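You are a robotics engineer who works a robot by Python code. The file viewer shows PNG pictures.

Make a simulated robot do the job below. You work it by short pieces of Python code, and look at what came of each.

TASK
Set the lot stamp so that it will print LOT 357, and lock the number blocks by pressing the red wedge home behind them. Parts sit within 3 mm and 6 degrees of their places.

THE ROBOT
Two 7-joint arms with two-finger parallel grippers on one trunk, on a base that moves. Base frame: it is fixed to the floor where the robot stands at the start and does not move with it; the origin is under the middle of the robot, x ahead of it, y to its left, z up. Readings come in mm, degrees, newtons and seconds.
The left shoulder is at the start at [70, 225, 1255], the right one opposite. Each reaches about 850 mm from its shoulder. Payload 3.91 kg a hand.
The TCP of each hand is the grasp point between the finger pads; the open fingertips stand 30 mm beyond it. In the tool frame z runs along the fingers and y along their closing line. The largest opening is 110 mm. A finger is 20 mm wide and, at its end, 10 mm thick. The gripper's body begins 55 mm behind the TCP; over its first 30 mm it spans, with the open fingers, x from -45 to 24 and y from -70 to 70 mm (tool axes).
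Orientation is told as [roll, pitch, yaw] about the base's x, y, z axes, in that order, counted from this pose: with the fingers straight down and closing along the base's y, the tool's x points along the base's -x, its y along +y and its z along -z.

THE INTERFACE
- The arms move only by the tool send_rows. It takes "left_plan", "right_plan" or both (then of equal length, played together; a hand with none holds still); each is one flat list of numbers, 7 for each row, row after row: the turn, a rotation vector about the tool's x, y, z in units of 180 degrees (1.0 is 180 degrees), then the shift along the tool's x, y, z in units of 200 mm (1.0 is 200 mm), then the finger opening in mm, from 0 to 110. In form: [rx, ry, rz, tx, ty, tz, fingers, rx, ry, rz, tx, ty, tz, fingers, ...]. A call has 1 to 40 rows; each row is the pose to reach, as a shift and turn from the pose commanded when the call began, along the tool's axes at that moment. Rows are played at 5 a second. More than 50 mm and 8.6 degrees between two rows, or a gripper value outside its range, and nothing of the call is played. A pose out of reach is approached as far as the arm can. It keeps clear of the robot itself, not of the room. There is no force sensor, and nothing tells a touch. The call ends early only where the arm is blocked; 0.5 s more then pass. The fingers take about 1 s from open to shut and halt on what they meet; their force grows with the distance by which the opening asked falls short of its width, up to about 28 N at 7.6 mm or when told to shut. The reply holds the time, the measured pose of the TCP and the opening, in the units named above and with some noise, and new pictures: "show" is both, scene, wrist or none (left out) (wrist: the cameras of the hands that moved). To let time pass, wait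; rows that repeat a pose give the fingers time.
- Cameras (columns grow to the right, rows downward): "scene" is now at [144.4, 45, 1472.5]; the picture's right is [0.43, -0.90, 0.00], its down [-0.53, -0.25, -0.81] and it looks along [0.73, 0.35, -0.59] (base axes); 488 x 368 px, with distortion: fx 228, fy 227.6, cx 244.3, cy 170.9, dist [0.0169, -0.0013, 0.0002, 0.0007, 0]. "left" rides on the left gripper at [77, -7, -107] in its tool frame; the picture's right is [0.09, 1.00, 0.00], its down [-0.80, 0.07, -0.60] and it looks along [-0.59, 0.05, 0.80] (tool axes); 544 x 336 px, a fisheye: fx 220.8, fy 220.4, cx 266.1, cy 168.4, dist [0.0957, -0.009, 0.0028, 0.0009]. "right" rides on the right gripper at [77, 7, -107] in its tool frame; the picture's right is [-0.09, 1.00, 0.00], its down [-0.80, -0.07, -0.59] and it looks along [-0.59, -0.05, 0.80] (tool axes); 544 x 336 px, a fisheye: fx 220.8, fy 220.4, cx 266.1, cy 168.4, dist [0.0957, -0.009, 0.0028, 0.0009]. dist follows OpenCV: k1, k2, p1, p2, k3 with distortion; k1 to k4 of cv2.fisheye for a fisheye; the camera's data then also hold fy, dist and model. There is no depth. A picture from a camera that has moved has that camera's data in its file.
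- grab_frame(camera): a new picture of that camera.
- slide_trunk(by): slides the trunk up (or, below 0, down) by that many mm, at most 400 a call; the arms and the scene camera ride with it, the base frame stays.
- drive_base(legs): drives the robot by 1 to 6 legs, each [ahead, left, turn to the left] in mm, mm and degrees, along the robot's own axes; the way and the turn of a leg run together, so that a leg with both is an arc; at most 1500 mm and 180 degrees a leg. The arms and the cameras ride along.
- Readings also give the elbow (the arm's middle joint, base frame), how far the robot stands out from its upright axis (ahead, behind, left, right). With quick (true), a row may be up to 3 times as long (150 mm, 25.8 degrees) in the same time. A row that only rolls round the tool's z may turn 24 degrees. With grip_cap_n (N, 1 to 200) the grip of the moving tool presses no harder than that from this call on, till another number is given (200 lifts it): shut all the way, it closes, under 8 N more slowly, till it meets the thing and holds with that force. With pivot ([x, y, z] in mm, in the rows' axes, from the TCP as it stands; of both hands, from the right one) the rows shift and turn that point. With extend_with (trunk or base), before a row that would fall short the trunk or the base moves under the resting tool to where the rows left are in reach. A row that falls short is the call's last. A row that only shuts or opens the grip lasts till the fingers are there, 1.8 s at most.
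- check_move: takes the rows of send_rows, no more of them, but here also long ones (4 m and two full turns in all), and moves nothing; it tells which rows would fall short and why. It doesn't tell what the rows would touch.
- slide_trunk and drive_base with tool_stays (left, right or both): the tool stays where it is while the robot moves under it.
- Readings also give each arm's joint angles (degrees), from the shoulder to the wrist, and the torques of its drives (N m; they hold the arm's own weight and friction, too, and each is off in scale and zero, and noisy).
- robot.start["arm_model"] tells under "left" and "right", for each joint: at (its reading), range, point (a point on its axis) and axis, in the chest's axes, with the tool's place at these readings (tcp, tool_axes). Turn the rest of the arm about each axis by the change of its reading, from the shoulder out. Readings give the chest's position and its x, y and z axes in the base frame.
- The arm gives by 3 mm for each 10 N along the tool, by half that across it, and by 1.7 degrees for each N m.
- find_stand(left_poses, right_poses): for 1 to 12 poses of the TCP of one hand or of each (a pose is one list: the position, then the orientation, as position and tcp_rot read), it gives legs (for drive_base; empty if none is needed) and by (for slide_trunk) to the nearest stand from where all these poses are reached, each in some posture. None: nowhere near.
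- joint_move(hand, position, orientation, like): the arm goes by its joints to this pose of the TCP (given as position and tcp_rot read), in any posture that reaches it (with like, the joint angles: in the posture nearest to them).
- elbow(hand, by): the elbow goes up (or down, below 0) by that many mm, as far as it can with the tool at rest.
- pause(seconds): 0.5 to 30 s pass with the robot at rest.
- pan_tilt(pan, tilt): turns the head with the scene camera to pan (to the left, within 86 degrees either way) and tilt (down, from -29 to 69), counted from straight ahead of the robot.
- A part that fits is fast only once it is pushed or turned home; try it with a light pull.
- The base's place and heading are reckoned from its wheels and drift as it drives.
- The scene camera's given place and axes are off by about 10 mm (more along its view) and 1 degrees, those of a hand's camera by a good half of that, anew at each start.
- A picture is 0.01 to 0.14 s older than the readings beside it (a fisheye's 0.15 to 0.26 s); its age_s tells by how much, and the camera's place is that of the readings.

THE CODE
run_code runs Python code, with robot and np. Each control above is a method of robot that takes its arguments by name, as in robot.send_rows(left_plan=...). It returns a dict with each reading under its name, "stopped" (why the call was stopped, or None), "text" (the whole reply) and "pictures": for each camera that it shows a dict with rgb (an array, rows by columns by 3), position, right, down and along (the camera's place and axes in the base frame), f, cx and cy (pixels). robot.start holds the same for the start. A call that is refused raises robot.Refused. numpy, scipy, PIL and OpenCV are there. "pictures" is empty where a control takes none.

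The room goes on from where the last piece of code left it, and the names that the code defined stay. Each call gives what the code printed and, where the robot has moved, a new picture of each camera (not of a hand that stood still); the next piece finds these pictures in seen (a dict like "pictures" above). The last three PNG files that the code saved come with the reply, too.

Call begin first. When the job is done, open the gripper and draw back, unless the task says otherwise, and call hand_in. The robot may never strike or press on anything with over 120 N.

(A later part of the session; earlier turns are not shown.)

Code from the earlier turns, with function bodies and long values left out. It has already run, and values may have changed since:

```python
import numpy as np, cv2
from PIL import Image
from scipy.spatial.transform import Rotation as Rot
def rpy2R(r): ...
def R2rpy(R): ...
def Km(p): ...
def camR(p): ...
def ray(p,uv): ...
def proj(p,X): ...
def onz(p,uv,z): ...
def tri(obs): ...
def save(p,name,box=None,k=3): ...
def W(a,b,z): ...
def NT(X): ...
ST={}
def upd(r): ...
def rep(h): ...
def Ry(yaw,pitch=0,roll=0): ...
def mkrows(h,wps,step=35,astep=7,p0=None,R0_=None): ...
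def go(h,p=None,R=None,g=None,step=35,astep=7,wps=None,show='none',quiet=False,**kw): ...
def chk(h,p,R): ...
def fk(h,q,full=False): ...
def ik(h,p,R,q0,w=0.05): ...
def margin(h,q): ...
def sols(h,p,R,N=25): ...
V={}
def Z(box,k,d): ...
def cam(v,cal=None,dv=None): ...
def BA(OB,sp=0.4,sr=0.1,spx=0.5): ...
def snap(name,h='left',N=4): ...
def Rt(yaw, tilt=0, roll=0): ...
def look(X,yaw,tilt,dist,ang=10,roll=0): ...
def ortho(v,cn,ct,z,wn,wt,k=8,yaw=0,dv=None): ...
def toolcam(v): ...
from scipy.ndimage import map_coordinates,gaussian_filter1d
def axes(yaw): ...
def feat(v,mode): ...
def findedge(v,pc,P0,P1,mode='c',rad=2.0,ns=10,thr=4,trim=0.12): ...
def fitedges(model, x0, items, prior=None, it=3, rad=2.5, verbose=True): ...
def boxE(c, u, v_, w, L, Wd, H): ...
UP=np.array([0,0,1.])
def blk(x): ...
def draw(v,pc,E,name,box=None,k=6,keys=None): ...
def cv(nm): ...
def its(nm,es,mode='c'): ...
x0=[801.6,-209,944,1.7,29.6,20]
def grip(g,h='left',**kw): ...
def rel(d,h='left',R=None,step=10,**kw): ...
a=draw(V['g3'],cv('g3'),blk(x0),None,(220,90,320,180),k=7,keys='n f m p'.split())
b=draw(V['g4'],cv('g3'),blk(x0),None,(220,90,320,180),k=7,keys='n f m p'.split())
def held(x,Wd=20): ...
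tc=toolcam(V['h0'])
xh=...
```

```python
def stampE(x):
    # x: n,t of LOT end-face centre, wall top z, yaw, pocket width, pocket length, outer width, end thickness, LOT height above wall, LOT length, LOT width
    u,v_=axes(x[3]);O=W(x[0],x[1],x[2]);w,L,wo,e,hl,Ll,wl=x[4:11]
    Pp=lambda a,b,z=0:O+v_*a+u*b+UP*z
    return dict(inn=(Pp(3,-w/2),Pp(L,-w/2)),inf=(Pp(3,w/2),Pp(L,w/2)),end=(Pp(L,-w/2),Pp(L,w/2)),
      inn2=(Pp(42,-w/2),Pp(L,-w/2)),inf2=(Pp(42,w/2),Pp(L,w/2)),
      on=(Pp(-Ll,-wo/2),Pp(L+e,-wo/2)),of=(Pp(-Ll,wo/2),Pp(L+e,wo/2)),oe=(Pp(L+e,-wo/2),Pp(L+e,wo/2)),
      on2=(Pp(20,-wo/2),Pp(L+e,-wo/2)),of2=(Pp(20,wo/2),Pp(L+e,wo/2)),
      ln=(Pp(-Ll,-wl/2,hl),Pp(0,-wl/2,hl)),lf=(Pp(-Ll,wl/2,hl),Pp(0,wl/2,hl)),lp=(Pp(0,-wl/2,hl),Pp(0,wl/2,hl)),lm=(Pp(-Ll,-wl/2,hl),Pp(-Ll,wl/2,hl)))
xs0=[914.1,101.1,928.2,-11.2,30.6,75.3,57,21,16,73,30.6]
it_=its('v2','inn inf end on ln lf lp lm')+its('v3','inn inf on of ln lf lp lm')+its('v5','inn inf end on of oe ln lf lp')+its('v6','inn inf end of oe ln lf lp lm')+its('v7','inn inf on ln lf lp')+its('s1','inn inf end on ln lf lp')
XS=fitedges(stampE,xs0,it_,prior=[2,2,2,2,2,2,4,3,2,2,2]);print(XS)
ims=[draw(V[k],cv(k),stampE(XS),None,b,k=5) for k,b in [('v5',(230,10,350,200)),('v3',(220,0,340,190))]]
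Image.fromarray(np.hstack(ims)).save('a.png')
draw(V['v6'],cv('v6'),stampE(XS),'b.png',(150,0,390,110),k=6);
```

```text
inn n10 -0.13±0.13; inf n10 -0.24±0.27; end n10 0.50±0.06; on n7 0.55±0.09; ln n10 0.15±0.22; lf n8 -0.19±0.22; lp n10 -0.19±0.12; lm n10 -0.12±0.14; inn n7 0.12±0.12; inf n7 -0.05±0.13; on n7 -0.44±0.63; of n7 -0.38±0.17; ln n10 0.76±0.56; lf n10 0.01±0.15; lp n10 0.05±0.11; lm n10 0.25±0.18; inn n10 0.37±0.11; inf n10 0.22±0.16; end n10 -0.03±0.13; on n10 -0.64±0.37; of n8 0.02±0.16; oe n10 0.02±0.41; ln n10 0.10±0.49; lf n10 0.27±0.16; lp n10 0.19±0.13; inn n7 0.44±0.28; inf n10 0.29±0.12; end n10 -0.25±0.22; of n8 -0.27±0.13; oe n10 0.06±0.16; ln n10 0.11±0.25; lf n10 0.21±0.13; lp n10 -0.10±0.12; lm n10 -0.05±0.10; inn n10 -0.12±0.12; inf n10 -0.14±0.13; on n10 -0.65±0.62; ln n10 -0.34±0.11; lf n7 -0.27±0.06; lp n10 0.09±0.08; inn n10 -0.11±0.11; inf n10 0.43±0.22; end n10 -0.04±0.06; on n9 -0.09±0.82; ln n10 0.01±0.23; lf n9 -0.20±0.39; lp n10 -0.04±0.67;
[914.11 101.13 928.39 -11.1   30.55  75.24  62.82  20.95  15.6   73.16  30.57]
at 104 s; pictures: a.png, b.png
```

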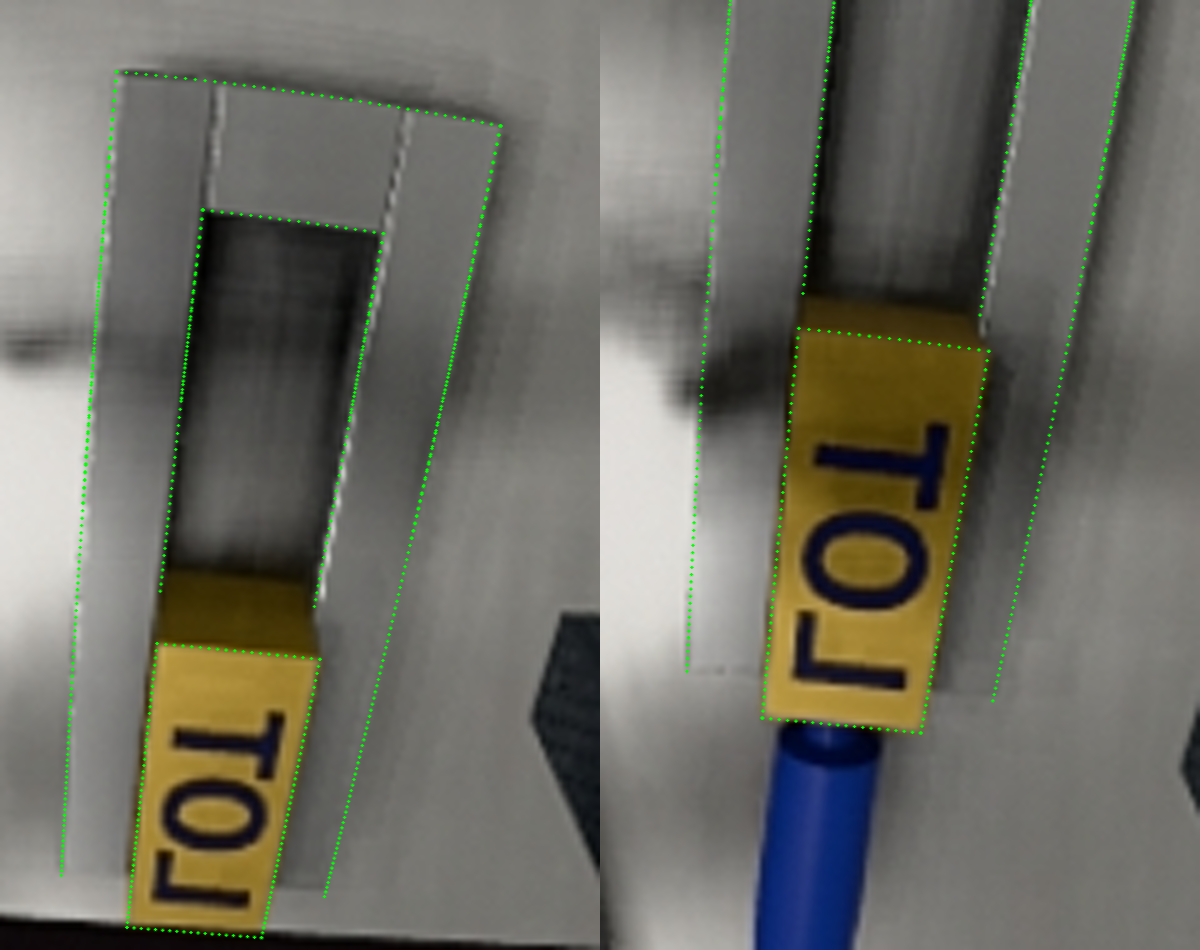

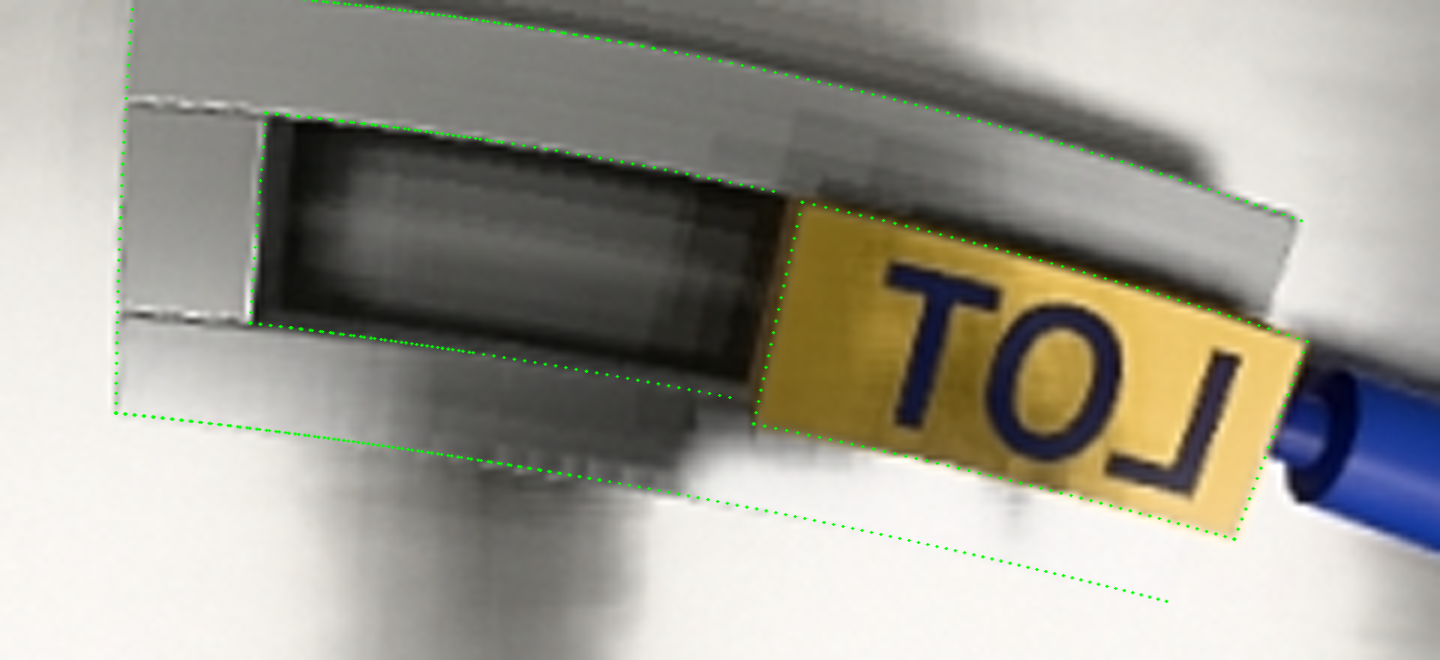

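```python
def SP(a,b,z,xs=None):
    xs=XS if xs is None else xs
    u,v_=axes(xs[3]);return W(xs[0],xs[1],z)+v_*a+u*b
def toS(X,xs=None):
    xs=XS if xs is None else xs
    u,v_=axes(xs[3]);d=np.array(X)-W(xs[0],xs[1],0);return np.stack([d@v_,d@u,d[...,2]],-1)
RS=lambda: Rt(XS[3]-90)
def measure(nm,es='inn2 inf2 end on2 of2 oe',box=(205,30,335,200),k=6,pz=0.01,hm=None,out='a.png'):
    v=V[nm];pc=cv(nm)
    f=lambda x:stampE(np.r_[x,XS[4:]])
    x=fitedges(f,XS[:4],[(v,pc,e,'c') for e in es.split()],prior=[2,2,pz,1],rad=2)
    xs=np.r_[x,XS[4:]];print('stamp',x,'shift',x-XS[:4])
    E=dict(stampE(xs))
    E={k_:E[k_] for k_ in es.split()+['lp']}
    hm=HM if hm is None else hm
    if hm:
        Eh={k_:(v['tp']+v['tR']@a,v['tp']+v['tR']@b) for k_,(a,b) in hm.items()}
        for k_ in('bp','bm','p','m'):print(k_,toS(Eh[k_][0],xs),toS(Eh[k_][1],xs),'mid b %.2f'%toS((Eh[k_][0]+Eh[k_][1])/2,xs)[1])
        E.update({'h'+k_:Eh[k_] for k_ in('bp','m','n','f')})
    print('tcp',toS(v['tp'],xs),'rpy',R2rpy(v['tR'])-[0,0,23.4+xs[3]-90])
    draw(v,pc,E,out,box,k)
    return xs
HM=held(xh)
go('left',wps=[(SP(24,0,1016),RS(),None),(SP(24,0,990),RS(),None)],step=30);snap('i0')
xs=measure('i0')
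```

```text
left ntz [917.93 122.96 989.6 ] rpy [  0.1   0.2 -77.2] gap 29.6 q [101.4, 18.5, -134.1, 39.0, -70.6, 37.7, 13.0] stop None
 inn2 n10 0.48±0.30; inf2 n10 -0.25±0.26; end n10 0.08±0.15; on2 n10 0.26±0.61; of2 n10 -0.63±0.47; oe n9 -0.08±0.17;
stamp [914.89 100.64 928.39 -10.68] shift [ 0.78 -0.49  0.    0.42]
bp [ 28.79 -15.39 942.24] [ 28.92  14.42 942.38] mid b -0.49
bm [  8.79 -15.31 942.12] [  8.92  14.51 942.25] mid b -0.40
p [ 28.61 -15.53 970.91] [ 28.74  14.29 971.05] mid b -0.62
m [  8.61 -15.44 970.78] [  8.74  14.38 970.92] mid b -0.53
tcp [ 22.26  -0.4  989.68] rpy [0.14 0.02 0.02]
at 109 s; pictures: scene, left, a.png
```

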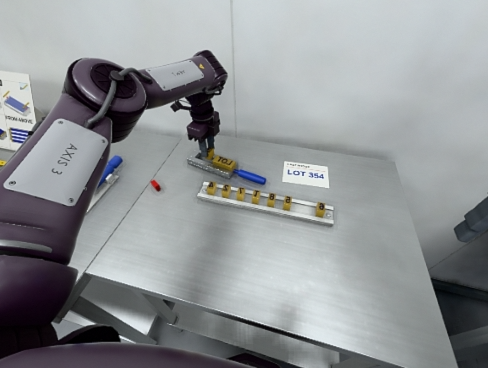

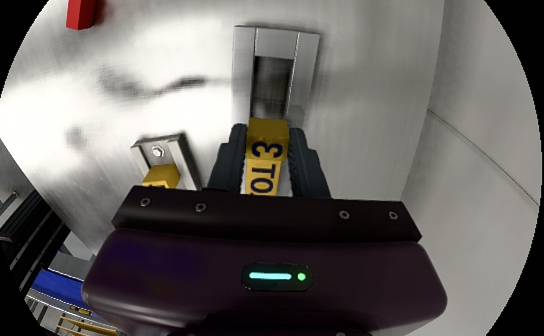

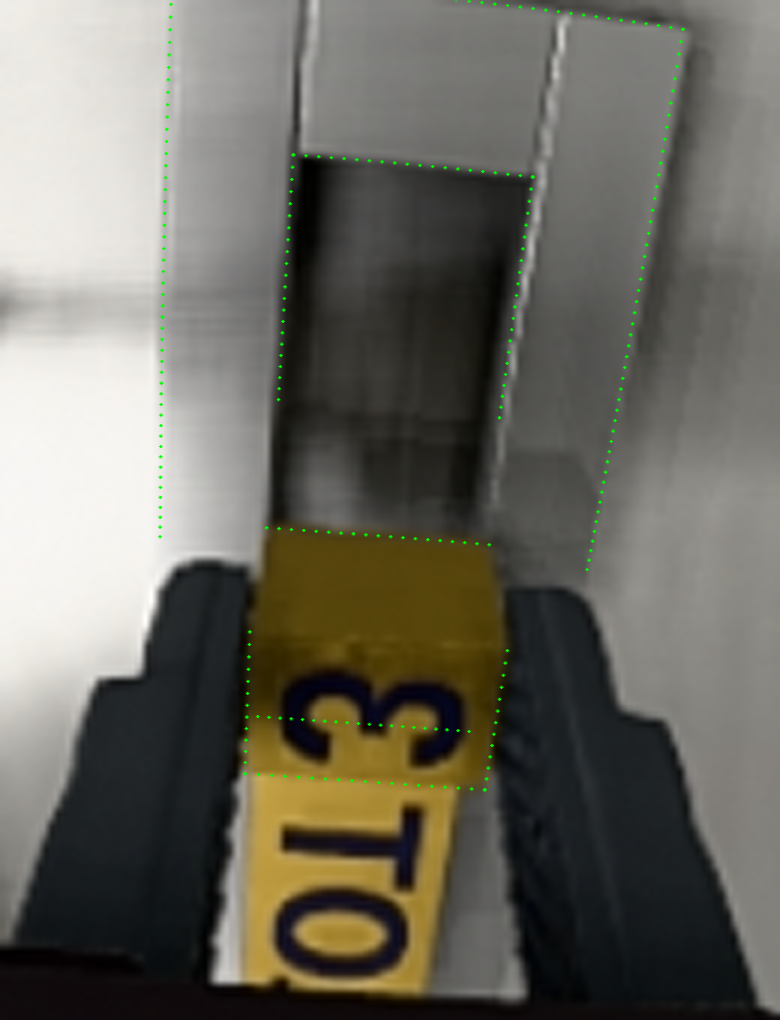

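```python
def prof(nm,a0,a1,z,mode,xs=None,bs=np.arange(-36,36.01,0.1)):
    v=V[nm];pc=cv(nm);F=feat(v,mode)[...,0];out=0;As=np.linspace(a0,a1,15)
    for a in As:
        u=proj(pc,np.array([SP(a,b,z,xs) for b in bs]));out=out+map_coordinates(F,[u[:,1],u[:,0]],order=3)/len(As)
    return bs,out
def edges1(bs,p,thr=8):
    g=np.gradient(p,bs);o=[]
    for i in range(1,len(g)-1):
        if abs(g[i])>thr and abs(g[i])>=abs(g[i-1]) and abs(g[i])>abs(g[i+1]):o.append((round(float(bs[i]),1),int(g[i])))
    return o
def plot(L,name):
    im=np.full((700,1440,3),255,np.uint8)
    for b in range(-35,36,5):cv2.line(im,(720+b*20,0),(720+b*20,700),(200,200,200));cv2.putText(im,str(b),(720+b*20,15),0,.4,(0,0,0))
    for (bs,p),c in zip(L,[(255,0,0),(0,150,0),(0,0,255),(0,0,0),(200,0,200),(0,180,180)]):
        cv2.polylines(im,[np.c_[720+bs*20,690-p*2.6].astype(np.int32)],False,c,1,cv2.LINE_AA)
    Image.fromarray(im).save(name)
for nm in('i0','v5'):
  L=[prof(nm,80,93,928.4,'l'),prof(nm,58,72,928.4,'l'),prof(nm,38,52,928.4,'l'),prof(nm,-50,-20,944,'y'),prof(nm,-50,-20,944,'l')]
  print(nm)
  for l in L:print(edges1(*l))
  plot(L,'a.png' if nm=='i0' else 'b.png')
```

```text
i0
[(-31.4, -31), (-30.5, 10), (-29.6, -21), (-16.6, 11), (-15.6, -94), (-14.6, 118), (-13.3, -40), (15.1, -43), (16.1, 99), (17.2, -57), (32.4, -50), (33.9, 16)]
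[(-31.5, -49), (-30.6, 17), (-29.7, -30), (-15.3, -62), (-14.1, -33), (-11.1, 21), (14.0, 15), (16.1, 104), (17.2, -93), (18.2, 19), (32.6, -33), (35.7, 13)]
[(-31.6, -34), (-30.0, -21), (-15.5, -63), (-10.8, 14), (12.2, -9), (14.3, 30), (16.0, 63), (17.1, -53), (31.7, 9), (32.8, -9)]
[(-14.7, 37), (-9.7, -24), (7.9, -15), (11.4, 33), (16.0, -33)]
[(-21.8, -8), (-18.4, 59), (-15.7, -25), (-9.7, -45), (8.2, -21), (11.5, 51), (15.9, -39), (17.4, 12), (25.8, -11), (27.2, -9), (30.8, -13)]
v5
[(-32.3, -11), (-30.4, -39), (-16.2, -32), (-14.8, 52), (-13.5, -33), (14.5, -23), (15.6, 49), (16.7, -28), (31.7, -35), (33.2, 15), (35.1, 8)]
[(-30.3, -45), (-15.6, -56), (-13.1, 10), (-10.6, 11), (8.9, -9), (12.7, 16), (15.4, 78), (16.7, -59), (17.8, 14), (31.7, -35), (33.3, 8), (35.5, 9)]
[(-30.8, -47), (-15.5, -44), (-13.6, 13), (-10.5, 11), (8.5, -9), (10.6, -10), (13.1, 18), (15.1, 55), (16.3, -35), (35.7, 9)]
[(-15.6, 30), (-10.1, -20), (7.1, -11), (10.8, 26), (15.1, -29)]
[(-30.2, 27), (-16.7, -38), (-15.2, 59), (-13.7, -10), (-10.2, -30), (-6.9, 13), (7.3, -16), (10.9, 36), (14.9, -28)]
at 109 s; pictures: a.png, b.png
```

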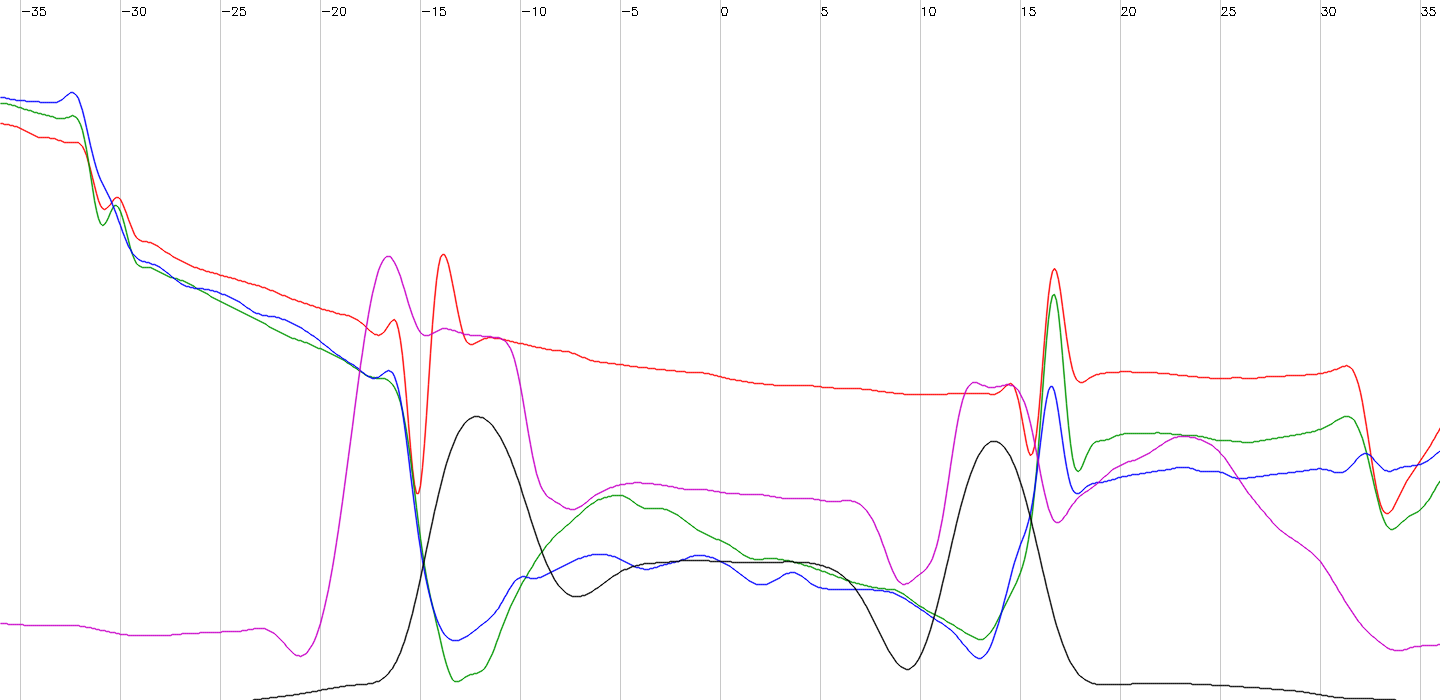

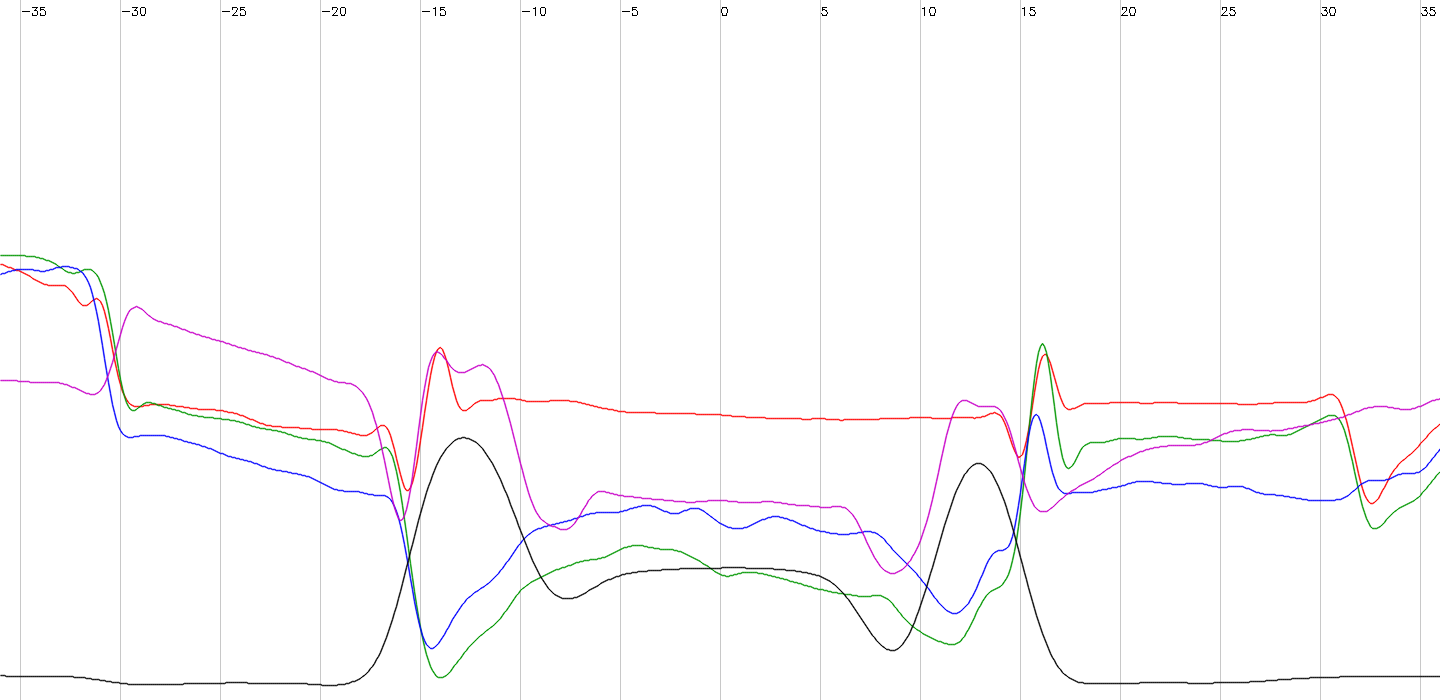

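```python
def pk(bs,p,b0,sg,w=1.6):
    g=np.gradient(p,bs)*sg;m=np.abs(bs-b0)<w;i=np.argmax(np.where(m,g,-1e9));return bs[i],g[i]
def endedge(nm,xs=None):
    v=V[nm];pc=cv(nm);F=feat(v,'l')[...,0];As=np.arange(68,83,0.1);out=0
    for b in np.linspace(-10,10,11):
        u=proj(pc,np.array([SP(a,b,928.4,xs) for a in As]));out=out+map_coordinates(F,[u[:,1],u[:,0]],order=3)/11
    return pk(As,out,75.2,1,4)
def meas2(nm,lot=(-50,-25),hm=None):
    v=V[nm];bs=np.arange(-22,22,0.05)
    _,p=prof(nm,80,93,928.4,'l',bs=bs);s1,s2=pk(bs,p,-15.1,1),pk(bs,p,15.6,1)
    _,p=prof(nm,*lot,944,'y',bs=bs);l1,l2=pk(bs,p,-15.1,1,2.2),pk(bs,p,15.6,-1,2.2)
    cs,cl=(s1[0]+s2[0])/2,(l1[0]+l2[0])/2;al=np.mean(lot);sl=(cs-cl)/(86.5-al);ee=endedge(nm)
    print('seams',np.array([s1,s2]).ravel(),'lot',np.array([l1,l2]).ravel(),'centres %.2f %.2f dyaw %.2f'%(cs,cl,-np.degrees(sl)),'end %.2f'%ee[0])
    hm=HM if hm is None else hm;o={}
    for k_ in('bp','bm','p','m'):
        a,b=[toS(v['tp']+v['tR']@x) for x in hm[k_]];m=(a+b)/2;m[1]-=cl+sl*(m[0]-al);m[0]-=ee[0]-75.24;o[k_]=m
    print({k_:o[k_].round(2).tolist() for k_ in o},'tcp',toS(v['tp']),'rpy',R2rpy(v['tR'])-[0,0,23.4+XS[3]-90])
    return o
def relS(da=0,db=0,dz=0,R=None,step=10,**kw):
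    u,v_=axes(XS[3]);return rel(v_*da+u*db+UP*dz,R=R,step=step,quiet=True,**kw)
o=meas2('i0')
relS(2,-(o['bp'][1]+o['bm'][1])/2,-10.5,R=RS(),step=5);snap('i1');o=meas2('i1')
save(V['i1'],'a.png',(215,60,325,200),7)
```

```text
seams [-14.6  119.89  16.1  100.31] lot [-14.7   37.13  15.95  33.11] centres 0.75 0.63 dyaw -0.06 end 74.90
{'bp': [28.87, -0.53, 942.31], 'bm': [8.87, -0.27, 942.18], 'p': [28.68, -0.66, 970.98], 'm': [8.69, -0.41, 970.85]} tcp [ 21.93   0.3  989.68] rpy [0.14 0.02 0.44]
seams [-15.25 163.72  15.45  88.47] lot [-15.2   22.35  15.4   21.25] centres 0.10 0.10 dyaw 0.00 end 75.90
{'bp': [30.86, -0.38, 932.06], 'bm': [10.86, -0.31, 931.95], 'p': [30.7, -0.5, 960.72], 'm': [10.7, -0.43, 960.61]} tcp [ 24.96  -0.18 979.43] rpy [ 0.11 -0.02 -0.02]
at 112 s; pictures: scene, left, a.png
```

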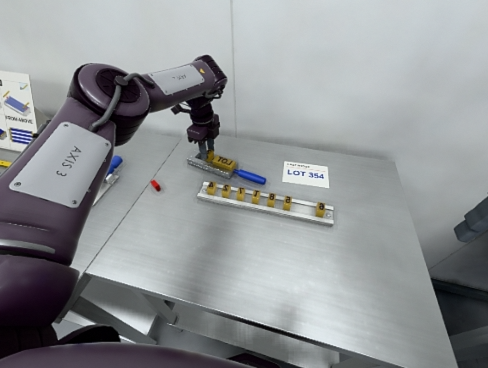

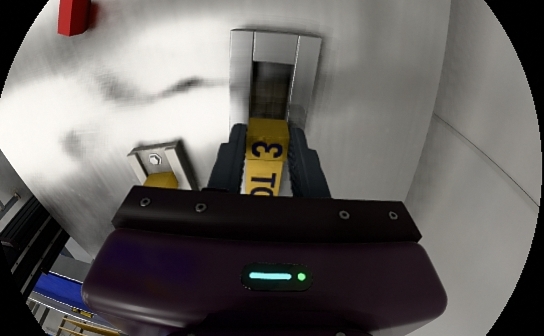

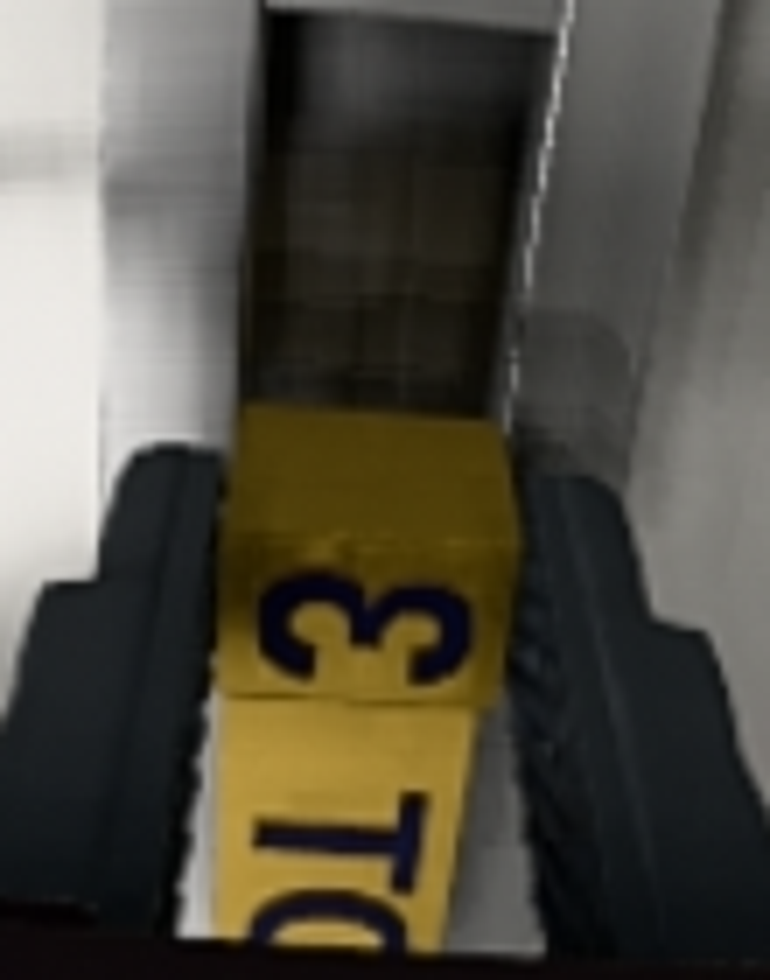

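```python
relS(0,0.38,-1.5);snap('i2');o=meas2('i2')
print(ST['left']['tau'])
```

```text
seams [-14.55 184.61  16.05  88.52] lot [-14.85  23.91  15.85  20.93] centres 0.75 0.50 dyaw -0.12 end 75.40
{'bp': [31.37, 0.22, 931.69], 'bm': [11.37, 0.31, 931.57], 'p': [31.2, 0.13, 960.35], 'm': [11.2, 0.22, 960.24]} tcp [ 24.95   1.   979.06] rpy [ 0.06 -0.01 -0.09]
[19.0, -0.66, 4.49, -3.31, 0.01, -0.02, -0.02]
at 115 s; pictures: scene
```

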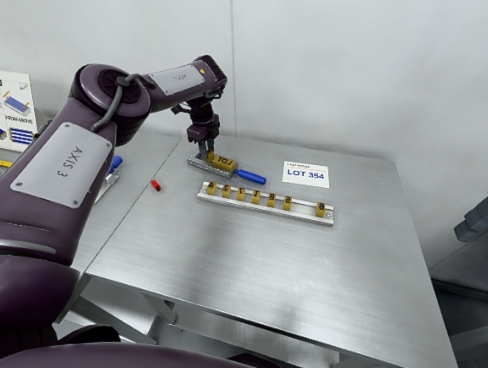

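```python
def slip(nm,ref):
    a=V[ref]['rgb'][140:160,252:284].astype(np.float32).mean(2);b=V[nm]['rgb'][134:166,246:290].astype(np.float32).mean(2)
    a=cv2.resize(a,None,fx=10,fy=10,interpolation=cv2.INTER_CUBIC);b=cv2.resize(b,None,fx=10,fy=10,interpolation=cv2.INTER_CUBIC)
    _,m,_,l=cv2.minMaxLoc(cv2.matchTemplate(b,a,cv2.TM_CCOEFF_NORMED));print('slip px',(l[0]-60)/10,(l[1]-60)/10,round(m,2))
relS(0,-0.2,-2.5,step=1.5);snap('i3');o=meas2('i3');slip('i3','i2');print(ST['left']['tau'])
relS(0,-(o['bp'][1]+o['bm'][1])/2*0.7,-2.5,step=1.5);snap('i4');o=meas2('i4');slip('i4','i2');print(ST['left']['tau'])
save(V['i4'],'a.png',(215,60,325,200),7)
```

```text
seams [-15.05 216.89  15.6   87.08] lot [-15.35  20.35  15.5   18.34] centres 0.28 0.08 dyaw -0.09 end 75.30
{'bp': [31.09, -0.08, 928.75], 'bm': [11.09, 0.01, 928.65], 'p': [30.94, -0.18, 957.42], 'm': [10.94, -0.09, 957.32]} tcp [ 24.6    0.24 976.13] rpy [ 0.07 -0.04 -0.07]
slip px 0.0 0.0 1.0
[19.07, -0.55, 4.45, -3.22, 0.02, -0.01, -0.04]
seams [-14.15 196.83  16.5   94.24] lot [-14.35  15.09  16.25  13.5 ] centres 1.18 0.95 dyaw -0.10 end 76.00
{'bp': [31.18, -0.03, 925.19], 'bm': [11.18, 0.05, 925.07], 'p': [31.02, -0.13, 953.85], 'm': [11.02, -0.05, 953.74]} tcp [ 25.37   1.17 972.56] rpy [ 0.07 -0.01 -0.09]
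slip px 0.0 0.0 1.0
[19.05, -0.54, 4.49, -3.15, 0.04, -0.01, -0.02]
at 120 s; pictures: scene, left, a.png
```

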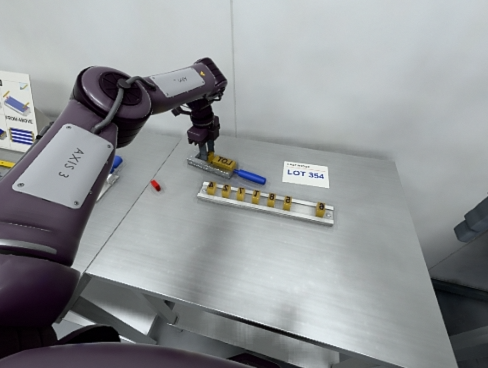

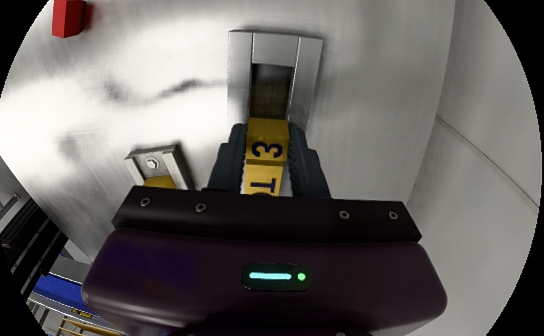

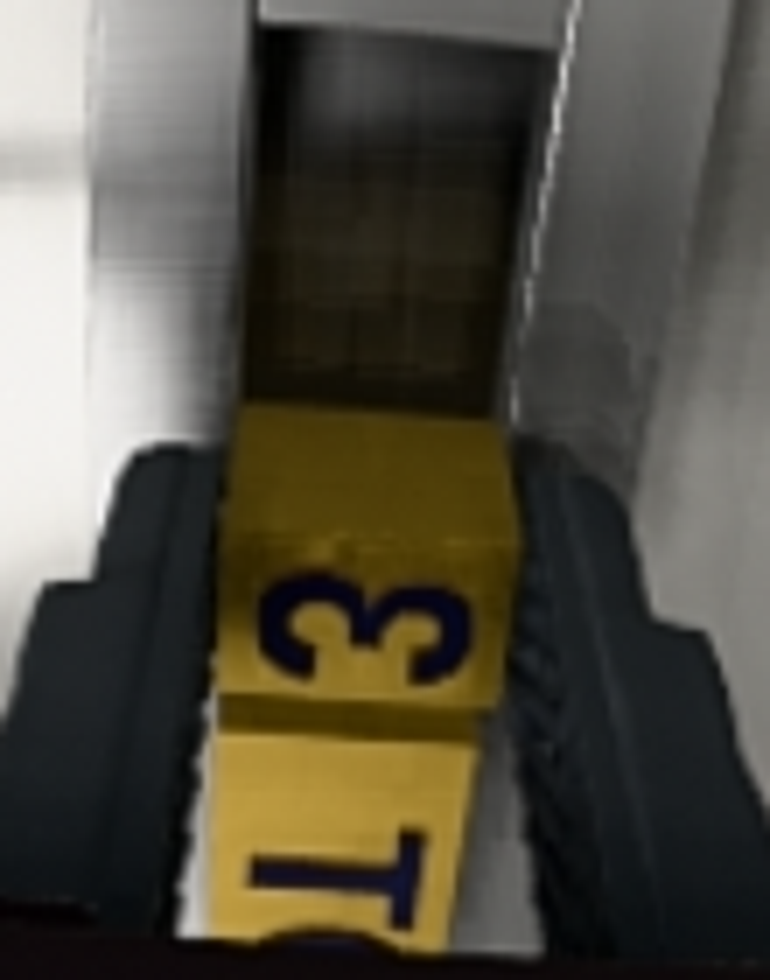

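```python
relS(0,0,-8,step=2);snap('i5');o=meas2('i5',lot=(-35,-8));slip('i5','i2');print(ST['left']['tau'])
relS(-8,0,0,step=2);snap('i6');o=meas2('i6',lot=(-40,-8));slip('i6','i2');print(ST['left']['tau'])
save(V['i6'],'a.png',(215,60,325,200),7)
```

```text
seams [-14.45 218.06  16.1  132.23] lot [-14.75  27.    15.8   23.09] centres 0.83 0.53 dyaw -0.16 end 76.20
{'bp': [31.37, -0.41, 916.81], 'bm': [11.37, -0.3, 916.7], 'p': [31.2, -0.53, 945.48], 'm': [11.2, -0.42, 945.37]} tcp [ 25.75   0.36 964.19] rpy [ 0.11 -0.01 -0.07]
slip px 0.0 0.0 1.0
[18.94, -0.58, 4.5, -3.22, -0.04, 0.02, -0.01]
seams [-14.8  191.87  16.   131.48] lot [-14.9   36.61  15.8   31.27] centres 0.60 0.45 dyaw -0.08 end 75.90
{'bp': [22.93, -0.27, 917.43], 'bm': [2.93, -0.18, 917.3], 'p': [22.75, -0.38, 946.09], 'm': [2.75, -0.3, 945.97]} tcp [ 17.     0.35 964.8 ] rpy [ 0.09  0.02 -0.05]
slip px 0.0 0.0 1.0
[19.01, -0.57, 4.82, -3.13, 0.03, -0.05, -0.05]
at 127 s; pictures: scene, left, a.png
```

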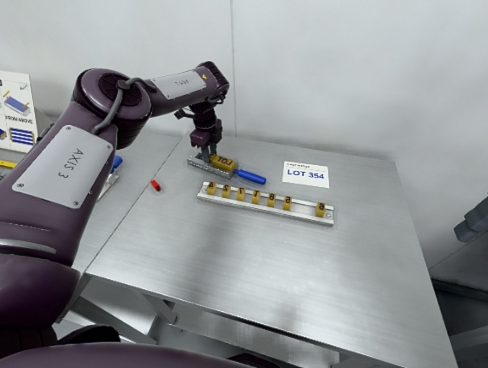

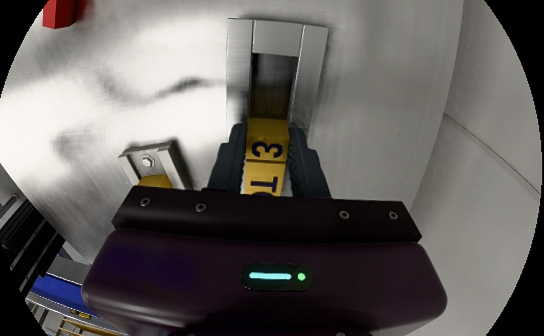

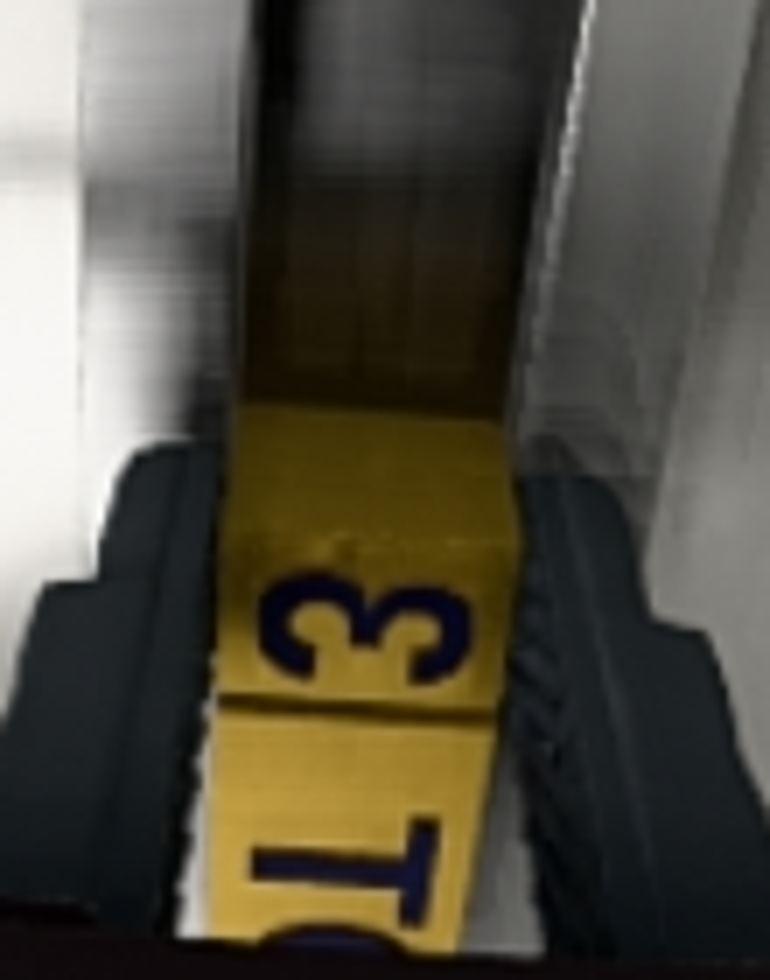

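```python
def tau(N=4):
    T=[]
    for i in range(N):
        r=robot.pause(seconds=0.5);T.append(r['left_joint torques'])
    return np.mean(T,0)
relS(-2.9,0.15,-0.8,step=1);snap('i7');o=meas2('i7',lot=(-40,-8));slip('i7','i2');print(tau())
relS(0,0,-1.5,step=1);snap('i8');o=meas2('i8',lot=(-40,-8));slip('i8','i2');print(tau())
Image.fromarray(np.hstack([cv2.resize(V[k]['rgb'][100:200,225:315],None,fx=8,fy=8,interpolation=cv2.INTER_CUBIC) for k in('i7','i8')])).save('a.png')
```

```text
seams [-14.75 173.97  16.05 134.96] lot [-15.    37.03  15.7   33.7 ] centres 0.65 0.35 dyaw -0.16 end 75.40
{'bp': [20.37, 0.38, 917.26], 'bm': [0.37, 0.47, 917.13], 'p': [20.19, 0.26, 945.92], 'm': [0.19, 0.36, 945.8]} tcp [ 13.93   0.94 964.63] rpy [ 0.11  0.02 -0.1 ]
slip px 0.0 0.0 0.99
[18.99 -0.48  4.77 -3.11  0.05 -0.02 -0.03]
seams [-15.2  188.48  15.5  141.64] lot [-15.4   37.22  15.25  32.75] centres 0.15 -0.07 dyaw -0.12 end 75.50
{'bp': [19.71, 0.36, 915.06], 'bm': [-0.29, 0.46, 914.95], 'p': [19.54, 0.29, 943.73], 'm': [-0.46, 0.39, 943.61]} tcp [ 13.39   0.56 962.44] rpy [ 0.   -0.   -0.06]
slip px 0.0 0.0 1.0
[19.18 -0.43  4.87 -3.11  0.14 -0.03 -0.03]
at 137 s; pictures: scene, a.png
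```

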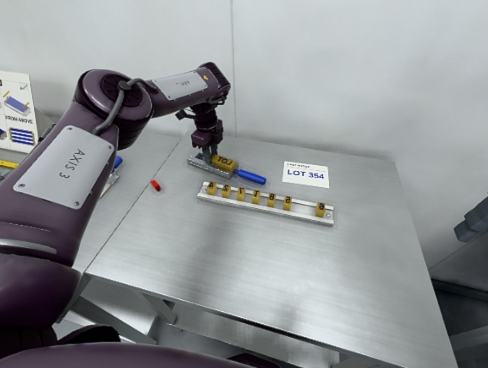

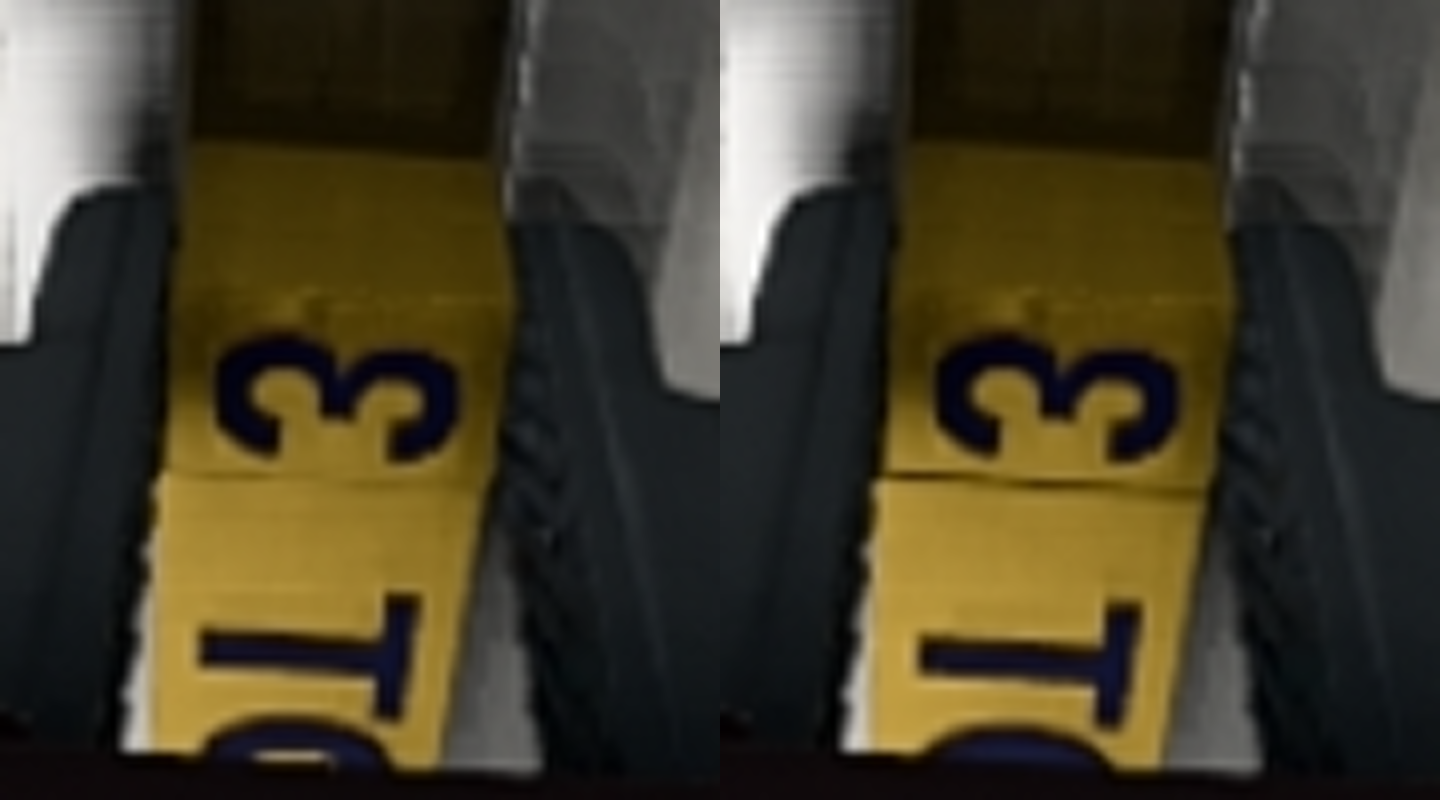

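```python
def touchdown(maxd=4,st=0.7,thr=0.6):
    t0=tau(2);d=0
    while d<maxd:
        relS(0,0,-st);d+=st;t1=tau(2);print(round(d,1),NT(ST['left']['p']),t1-t0)
        if t0[0]-t1[0]>thr:return True
    return False
print(touchdown(2.8));snap('i9');o=meas2('i9',lot=(-40,-8));slip('i9','i2')
save(V['i9'],'a.png',(225,100,315,200),8)
```

```text
0.7 [916.11 114.48 962.4 ] [-0.54 -0.21 -0.27  0.1  -0.15 -0.04  0.02]
1.4 [916.9 114.8 962.6] [-2.5  -0.7  -0.81  0.46  0.04  0.11 -0.02]
True
seams [-14.8  165.16  15.9  133.29] lot [-14.9   34.98  15.75  30.38] centres 0.55 0.43 dyaw -0.06 end 76.40
{'bp': [19.26, -0.23, 915.2], 'bm': [-0.74, -0.14, 915.13], 'p': [19.16, -0.29, 943.86], 'm': [-0.84, -0.2, 943.79]} tcp [ 13.95   0.45 962.59] rpy [-0.02 -0.13 -0.03]
slip px 0.0 0.0 1.0
at 143 s; pictures: scene, a.png
```

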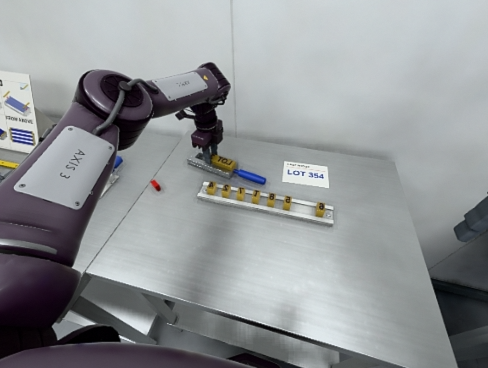

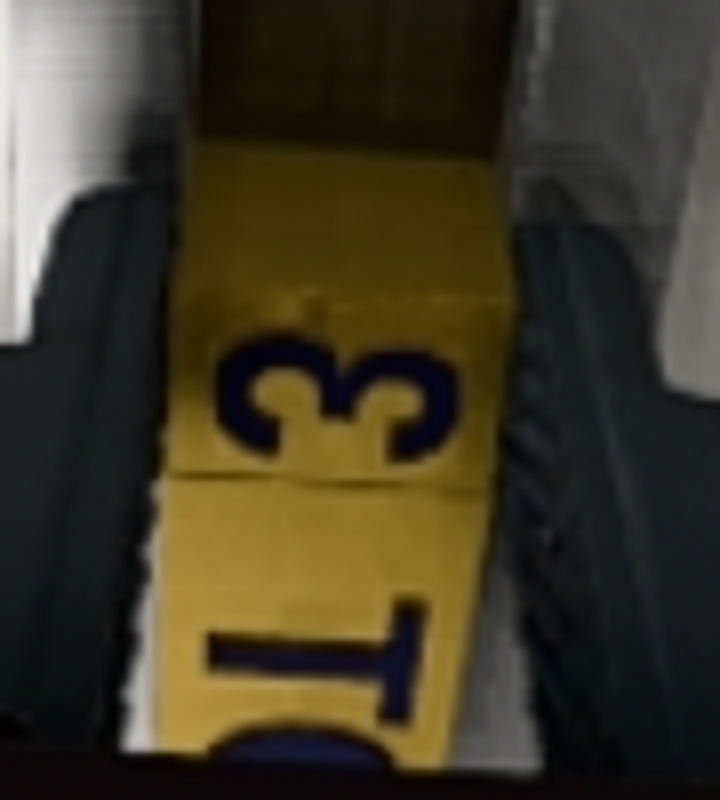

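```python
relS(0,0,0.7);grip(42);snap('j0',N=2)
relS(0,0,20,step=7);go('left',SP(40,0,1000),RS());snap('j1')
draw(V['j1'],cv('j1'),stampE(XS),'a.png',(215,30,335,200),k=6,keys=['end','oe','lp','of','on']);
```

```text
gap 41.5 None
left ntz [ 921.75  142.12 1000.7 ] rpy [  0.   -0.2 -77.9] gap 41.5 q [103.1, 17.6, -140.6, 36.8, -69.1, 44.3, 11.5] stop None
at 149 s; pictures: scene, left, a.png
```

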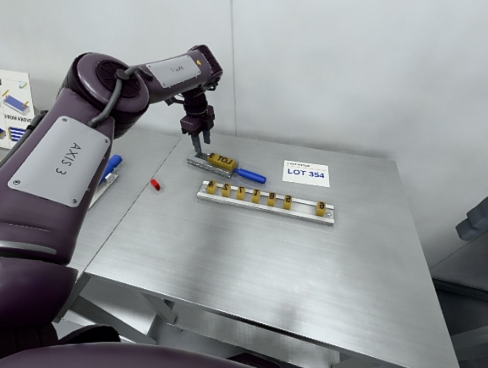

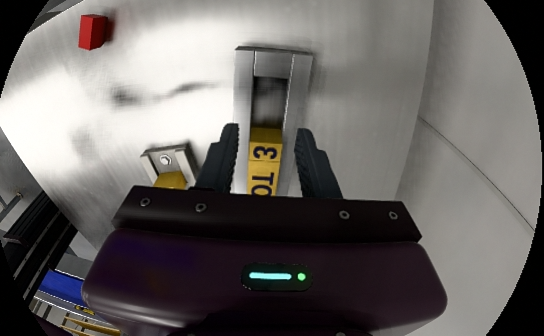

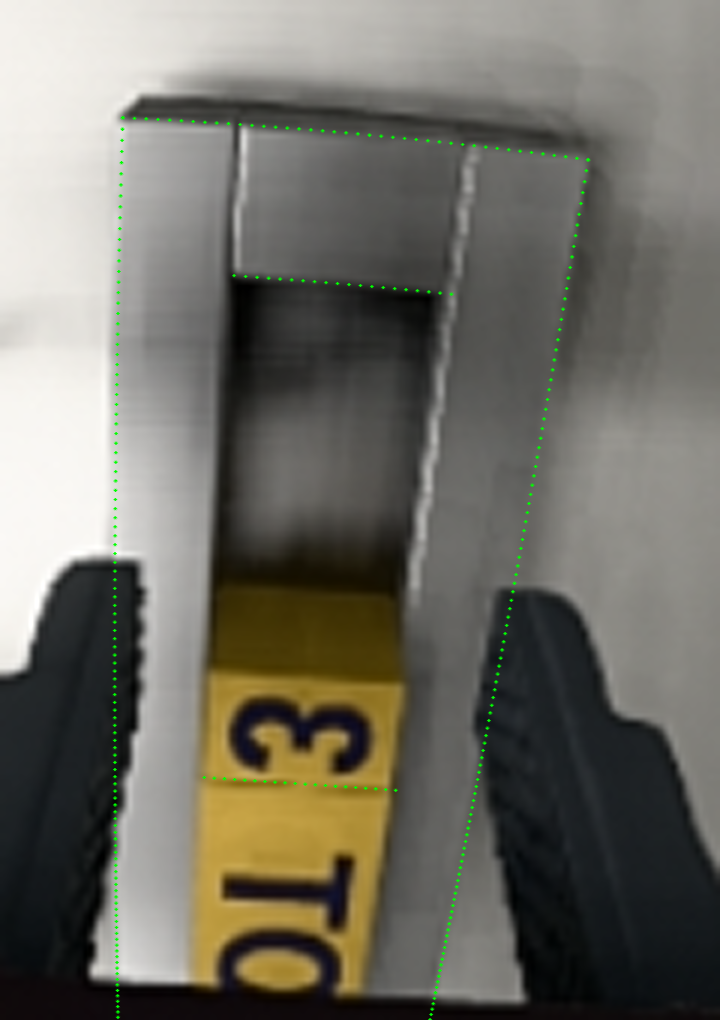

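```python
def locblk(nm,x0,es='n f m p',box=(210,70,330,190)):
    v=V[nm];pc=cv(nm)
    f=lambda x:blk([x[0],x[1],944,x[2],29.8,20])
    x=fitedges(f,x0,[(v,pc,e,'y' if e in'nfm' else 'c') for e in es.split()],prior=[3,3,2])
    u,v_=axes(x[2]);c=W(x[0],x[1],944);print('block',x,'in tool',v['tR'].T@(c-v['tp']),'tcp',NT(v['tp']),R2rpy(v['tR'])-[0,0,23.4])
    draw(v,pc,f(x),'a.png',box,k=8,keys='n f m p'.split());return x
go('left',wps=[(W(830,0,1010),Rt(-92),44),(W(801,-159.8,1005),Rt(-88.3),None),(W(801,-159.8,983),Rt(-88.3),None)]);snap('k0')
xb=locblk('k0',[801,-162.8,1.7],'n f m')
```

```text
left ntz [ 802.28 -162.16  981.1 ] rpy [ -0.1   0.1 -64.5] gap 43.5 q [105.3, 6.6, -117.0, 73.9, -69.7, 21.3, 70.3] stop None
 n n10 -0.02±0.06; f n10 0.03±0.06; m n10 0.00±0.08;
block [ 800.41 -162.85    0.94] in tool [-0.61 -2.25 37.38] tcp [ 802.64 -162.22  981.38] [ -0.01   0.09 -87.94]
at 154 s; pictures: scene, left, a.png
```

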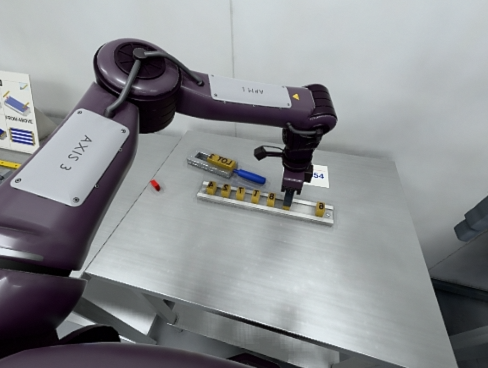

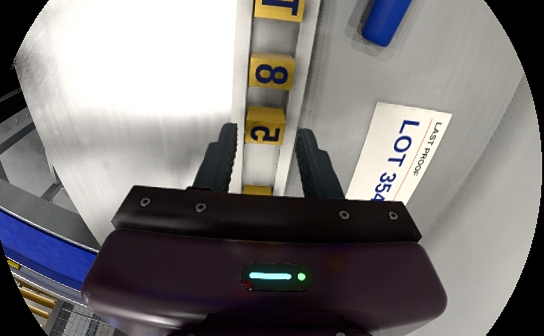

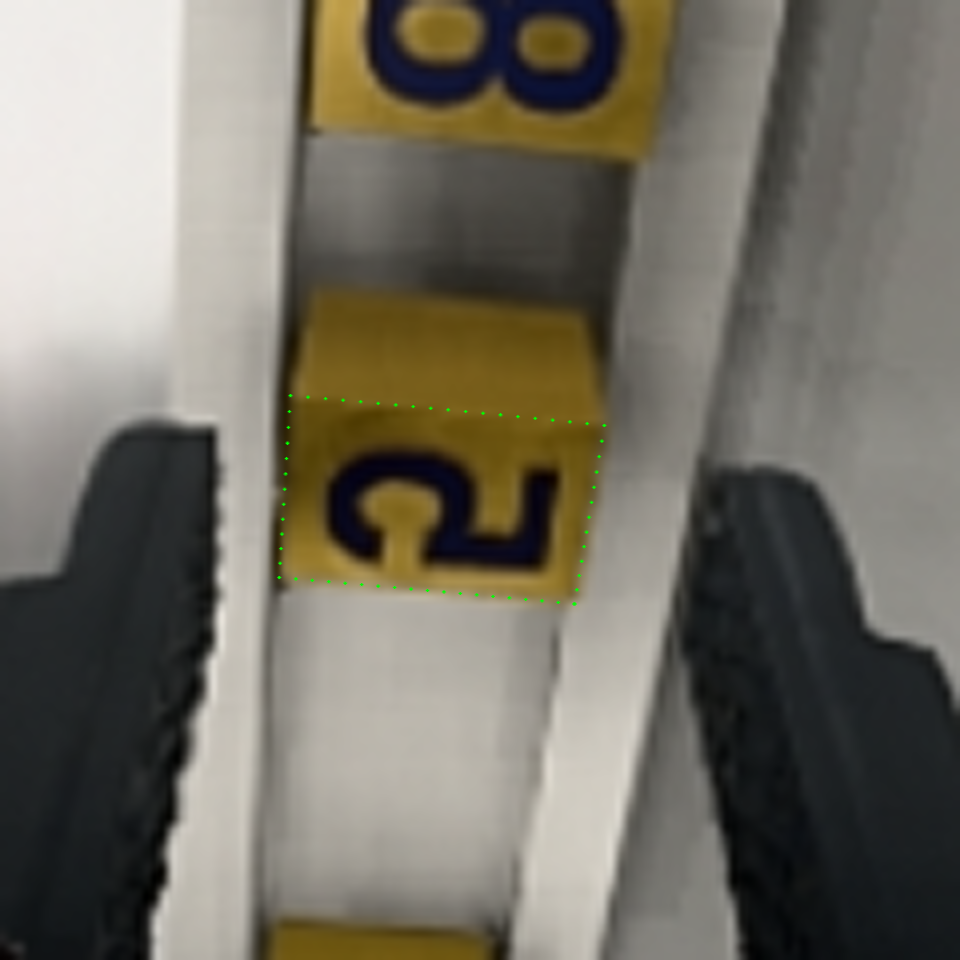

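```python
def over(xb,yaw,off=(-3.3,-0.2,18.0)):
    R=Rt(yaw);return W(xb[0],xb[1],944)-R@np.array(off),R
p,R=over(xb,-88.7)
go('left',wps=[(p+[0,0,17],R,None),(p,R,None)],step=8);snap('k1')
xb=locblk('k1',xb,'n f m')
```

```text
left ntz [ 799.57 -156.85  963.2 ] rpy [ -0.1   0.2 -65.4] gap 43.5 q [103.4, 7.0, -117.8, 74.0, -68.3, 19.7, 69.5] stop None
 n n10 0.02±0.09; f n10 -0.01±0.07; m n10 -0.00±0.15;
block [ 799.52 -162.51    0.8 ] in tool [-5.03 -0.59 20.01] tcp [ 800.04 -157.55  964.03] [ -0.09   0.25 -88.84]
at 158 s; pictures: scene, left, a.png
```

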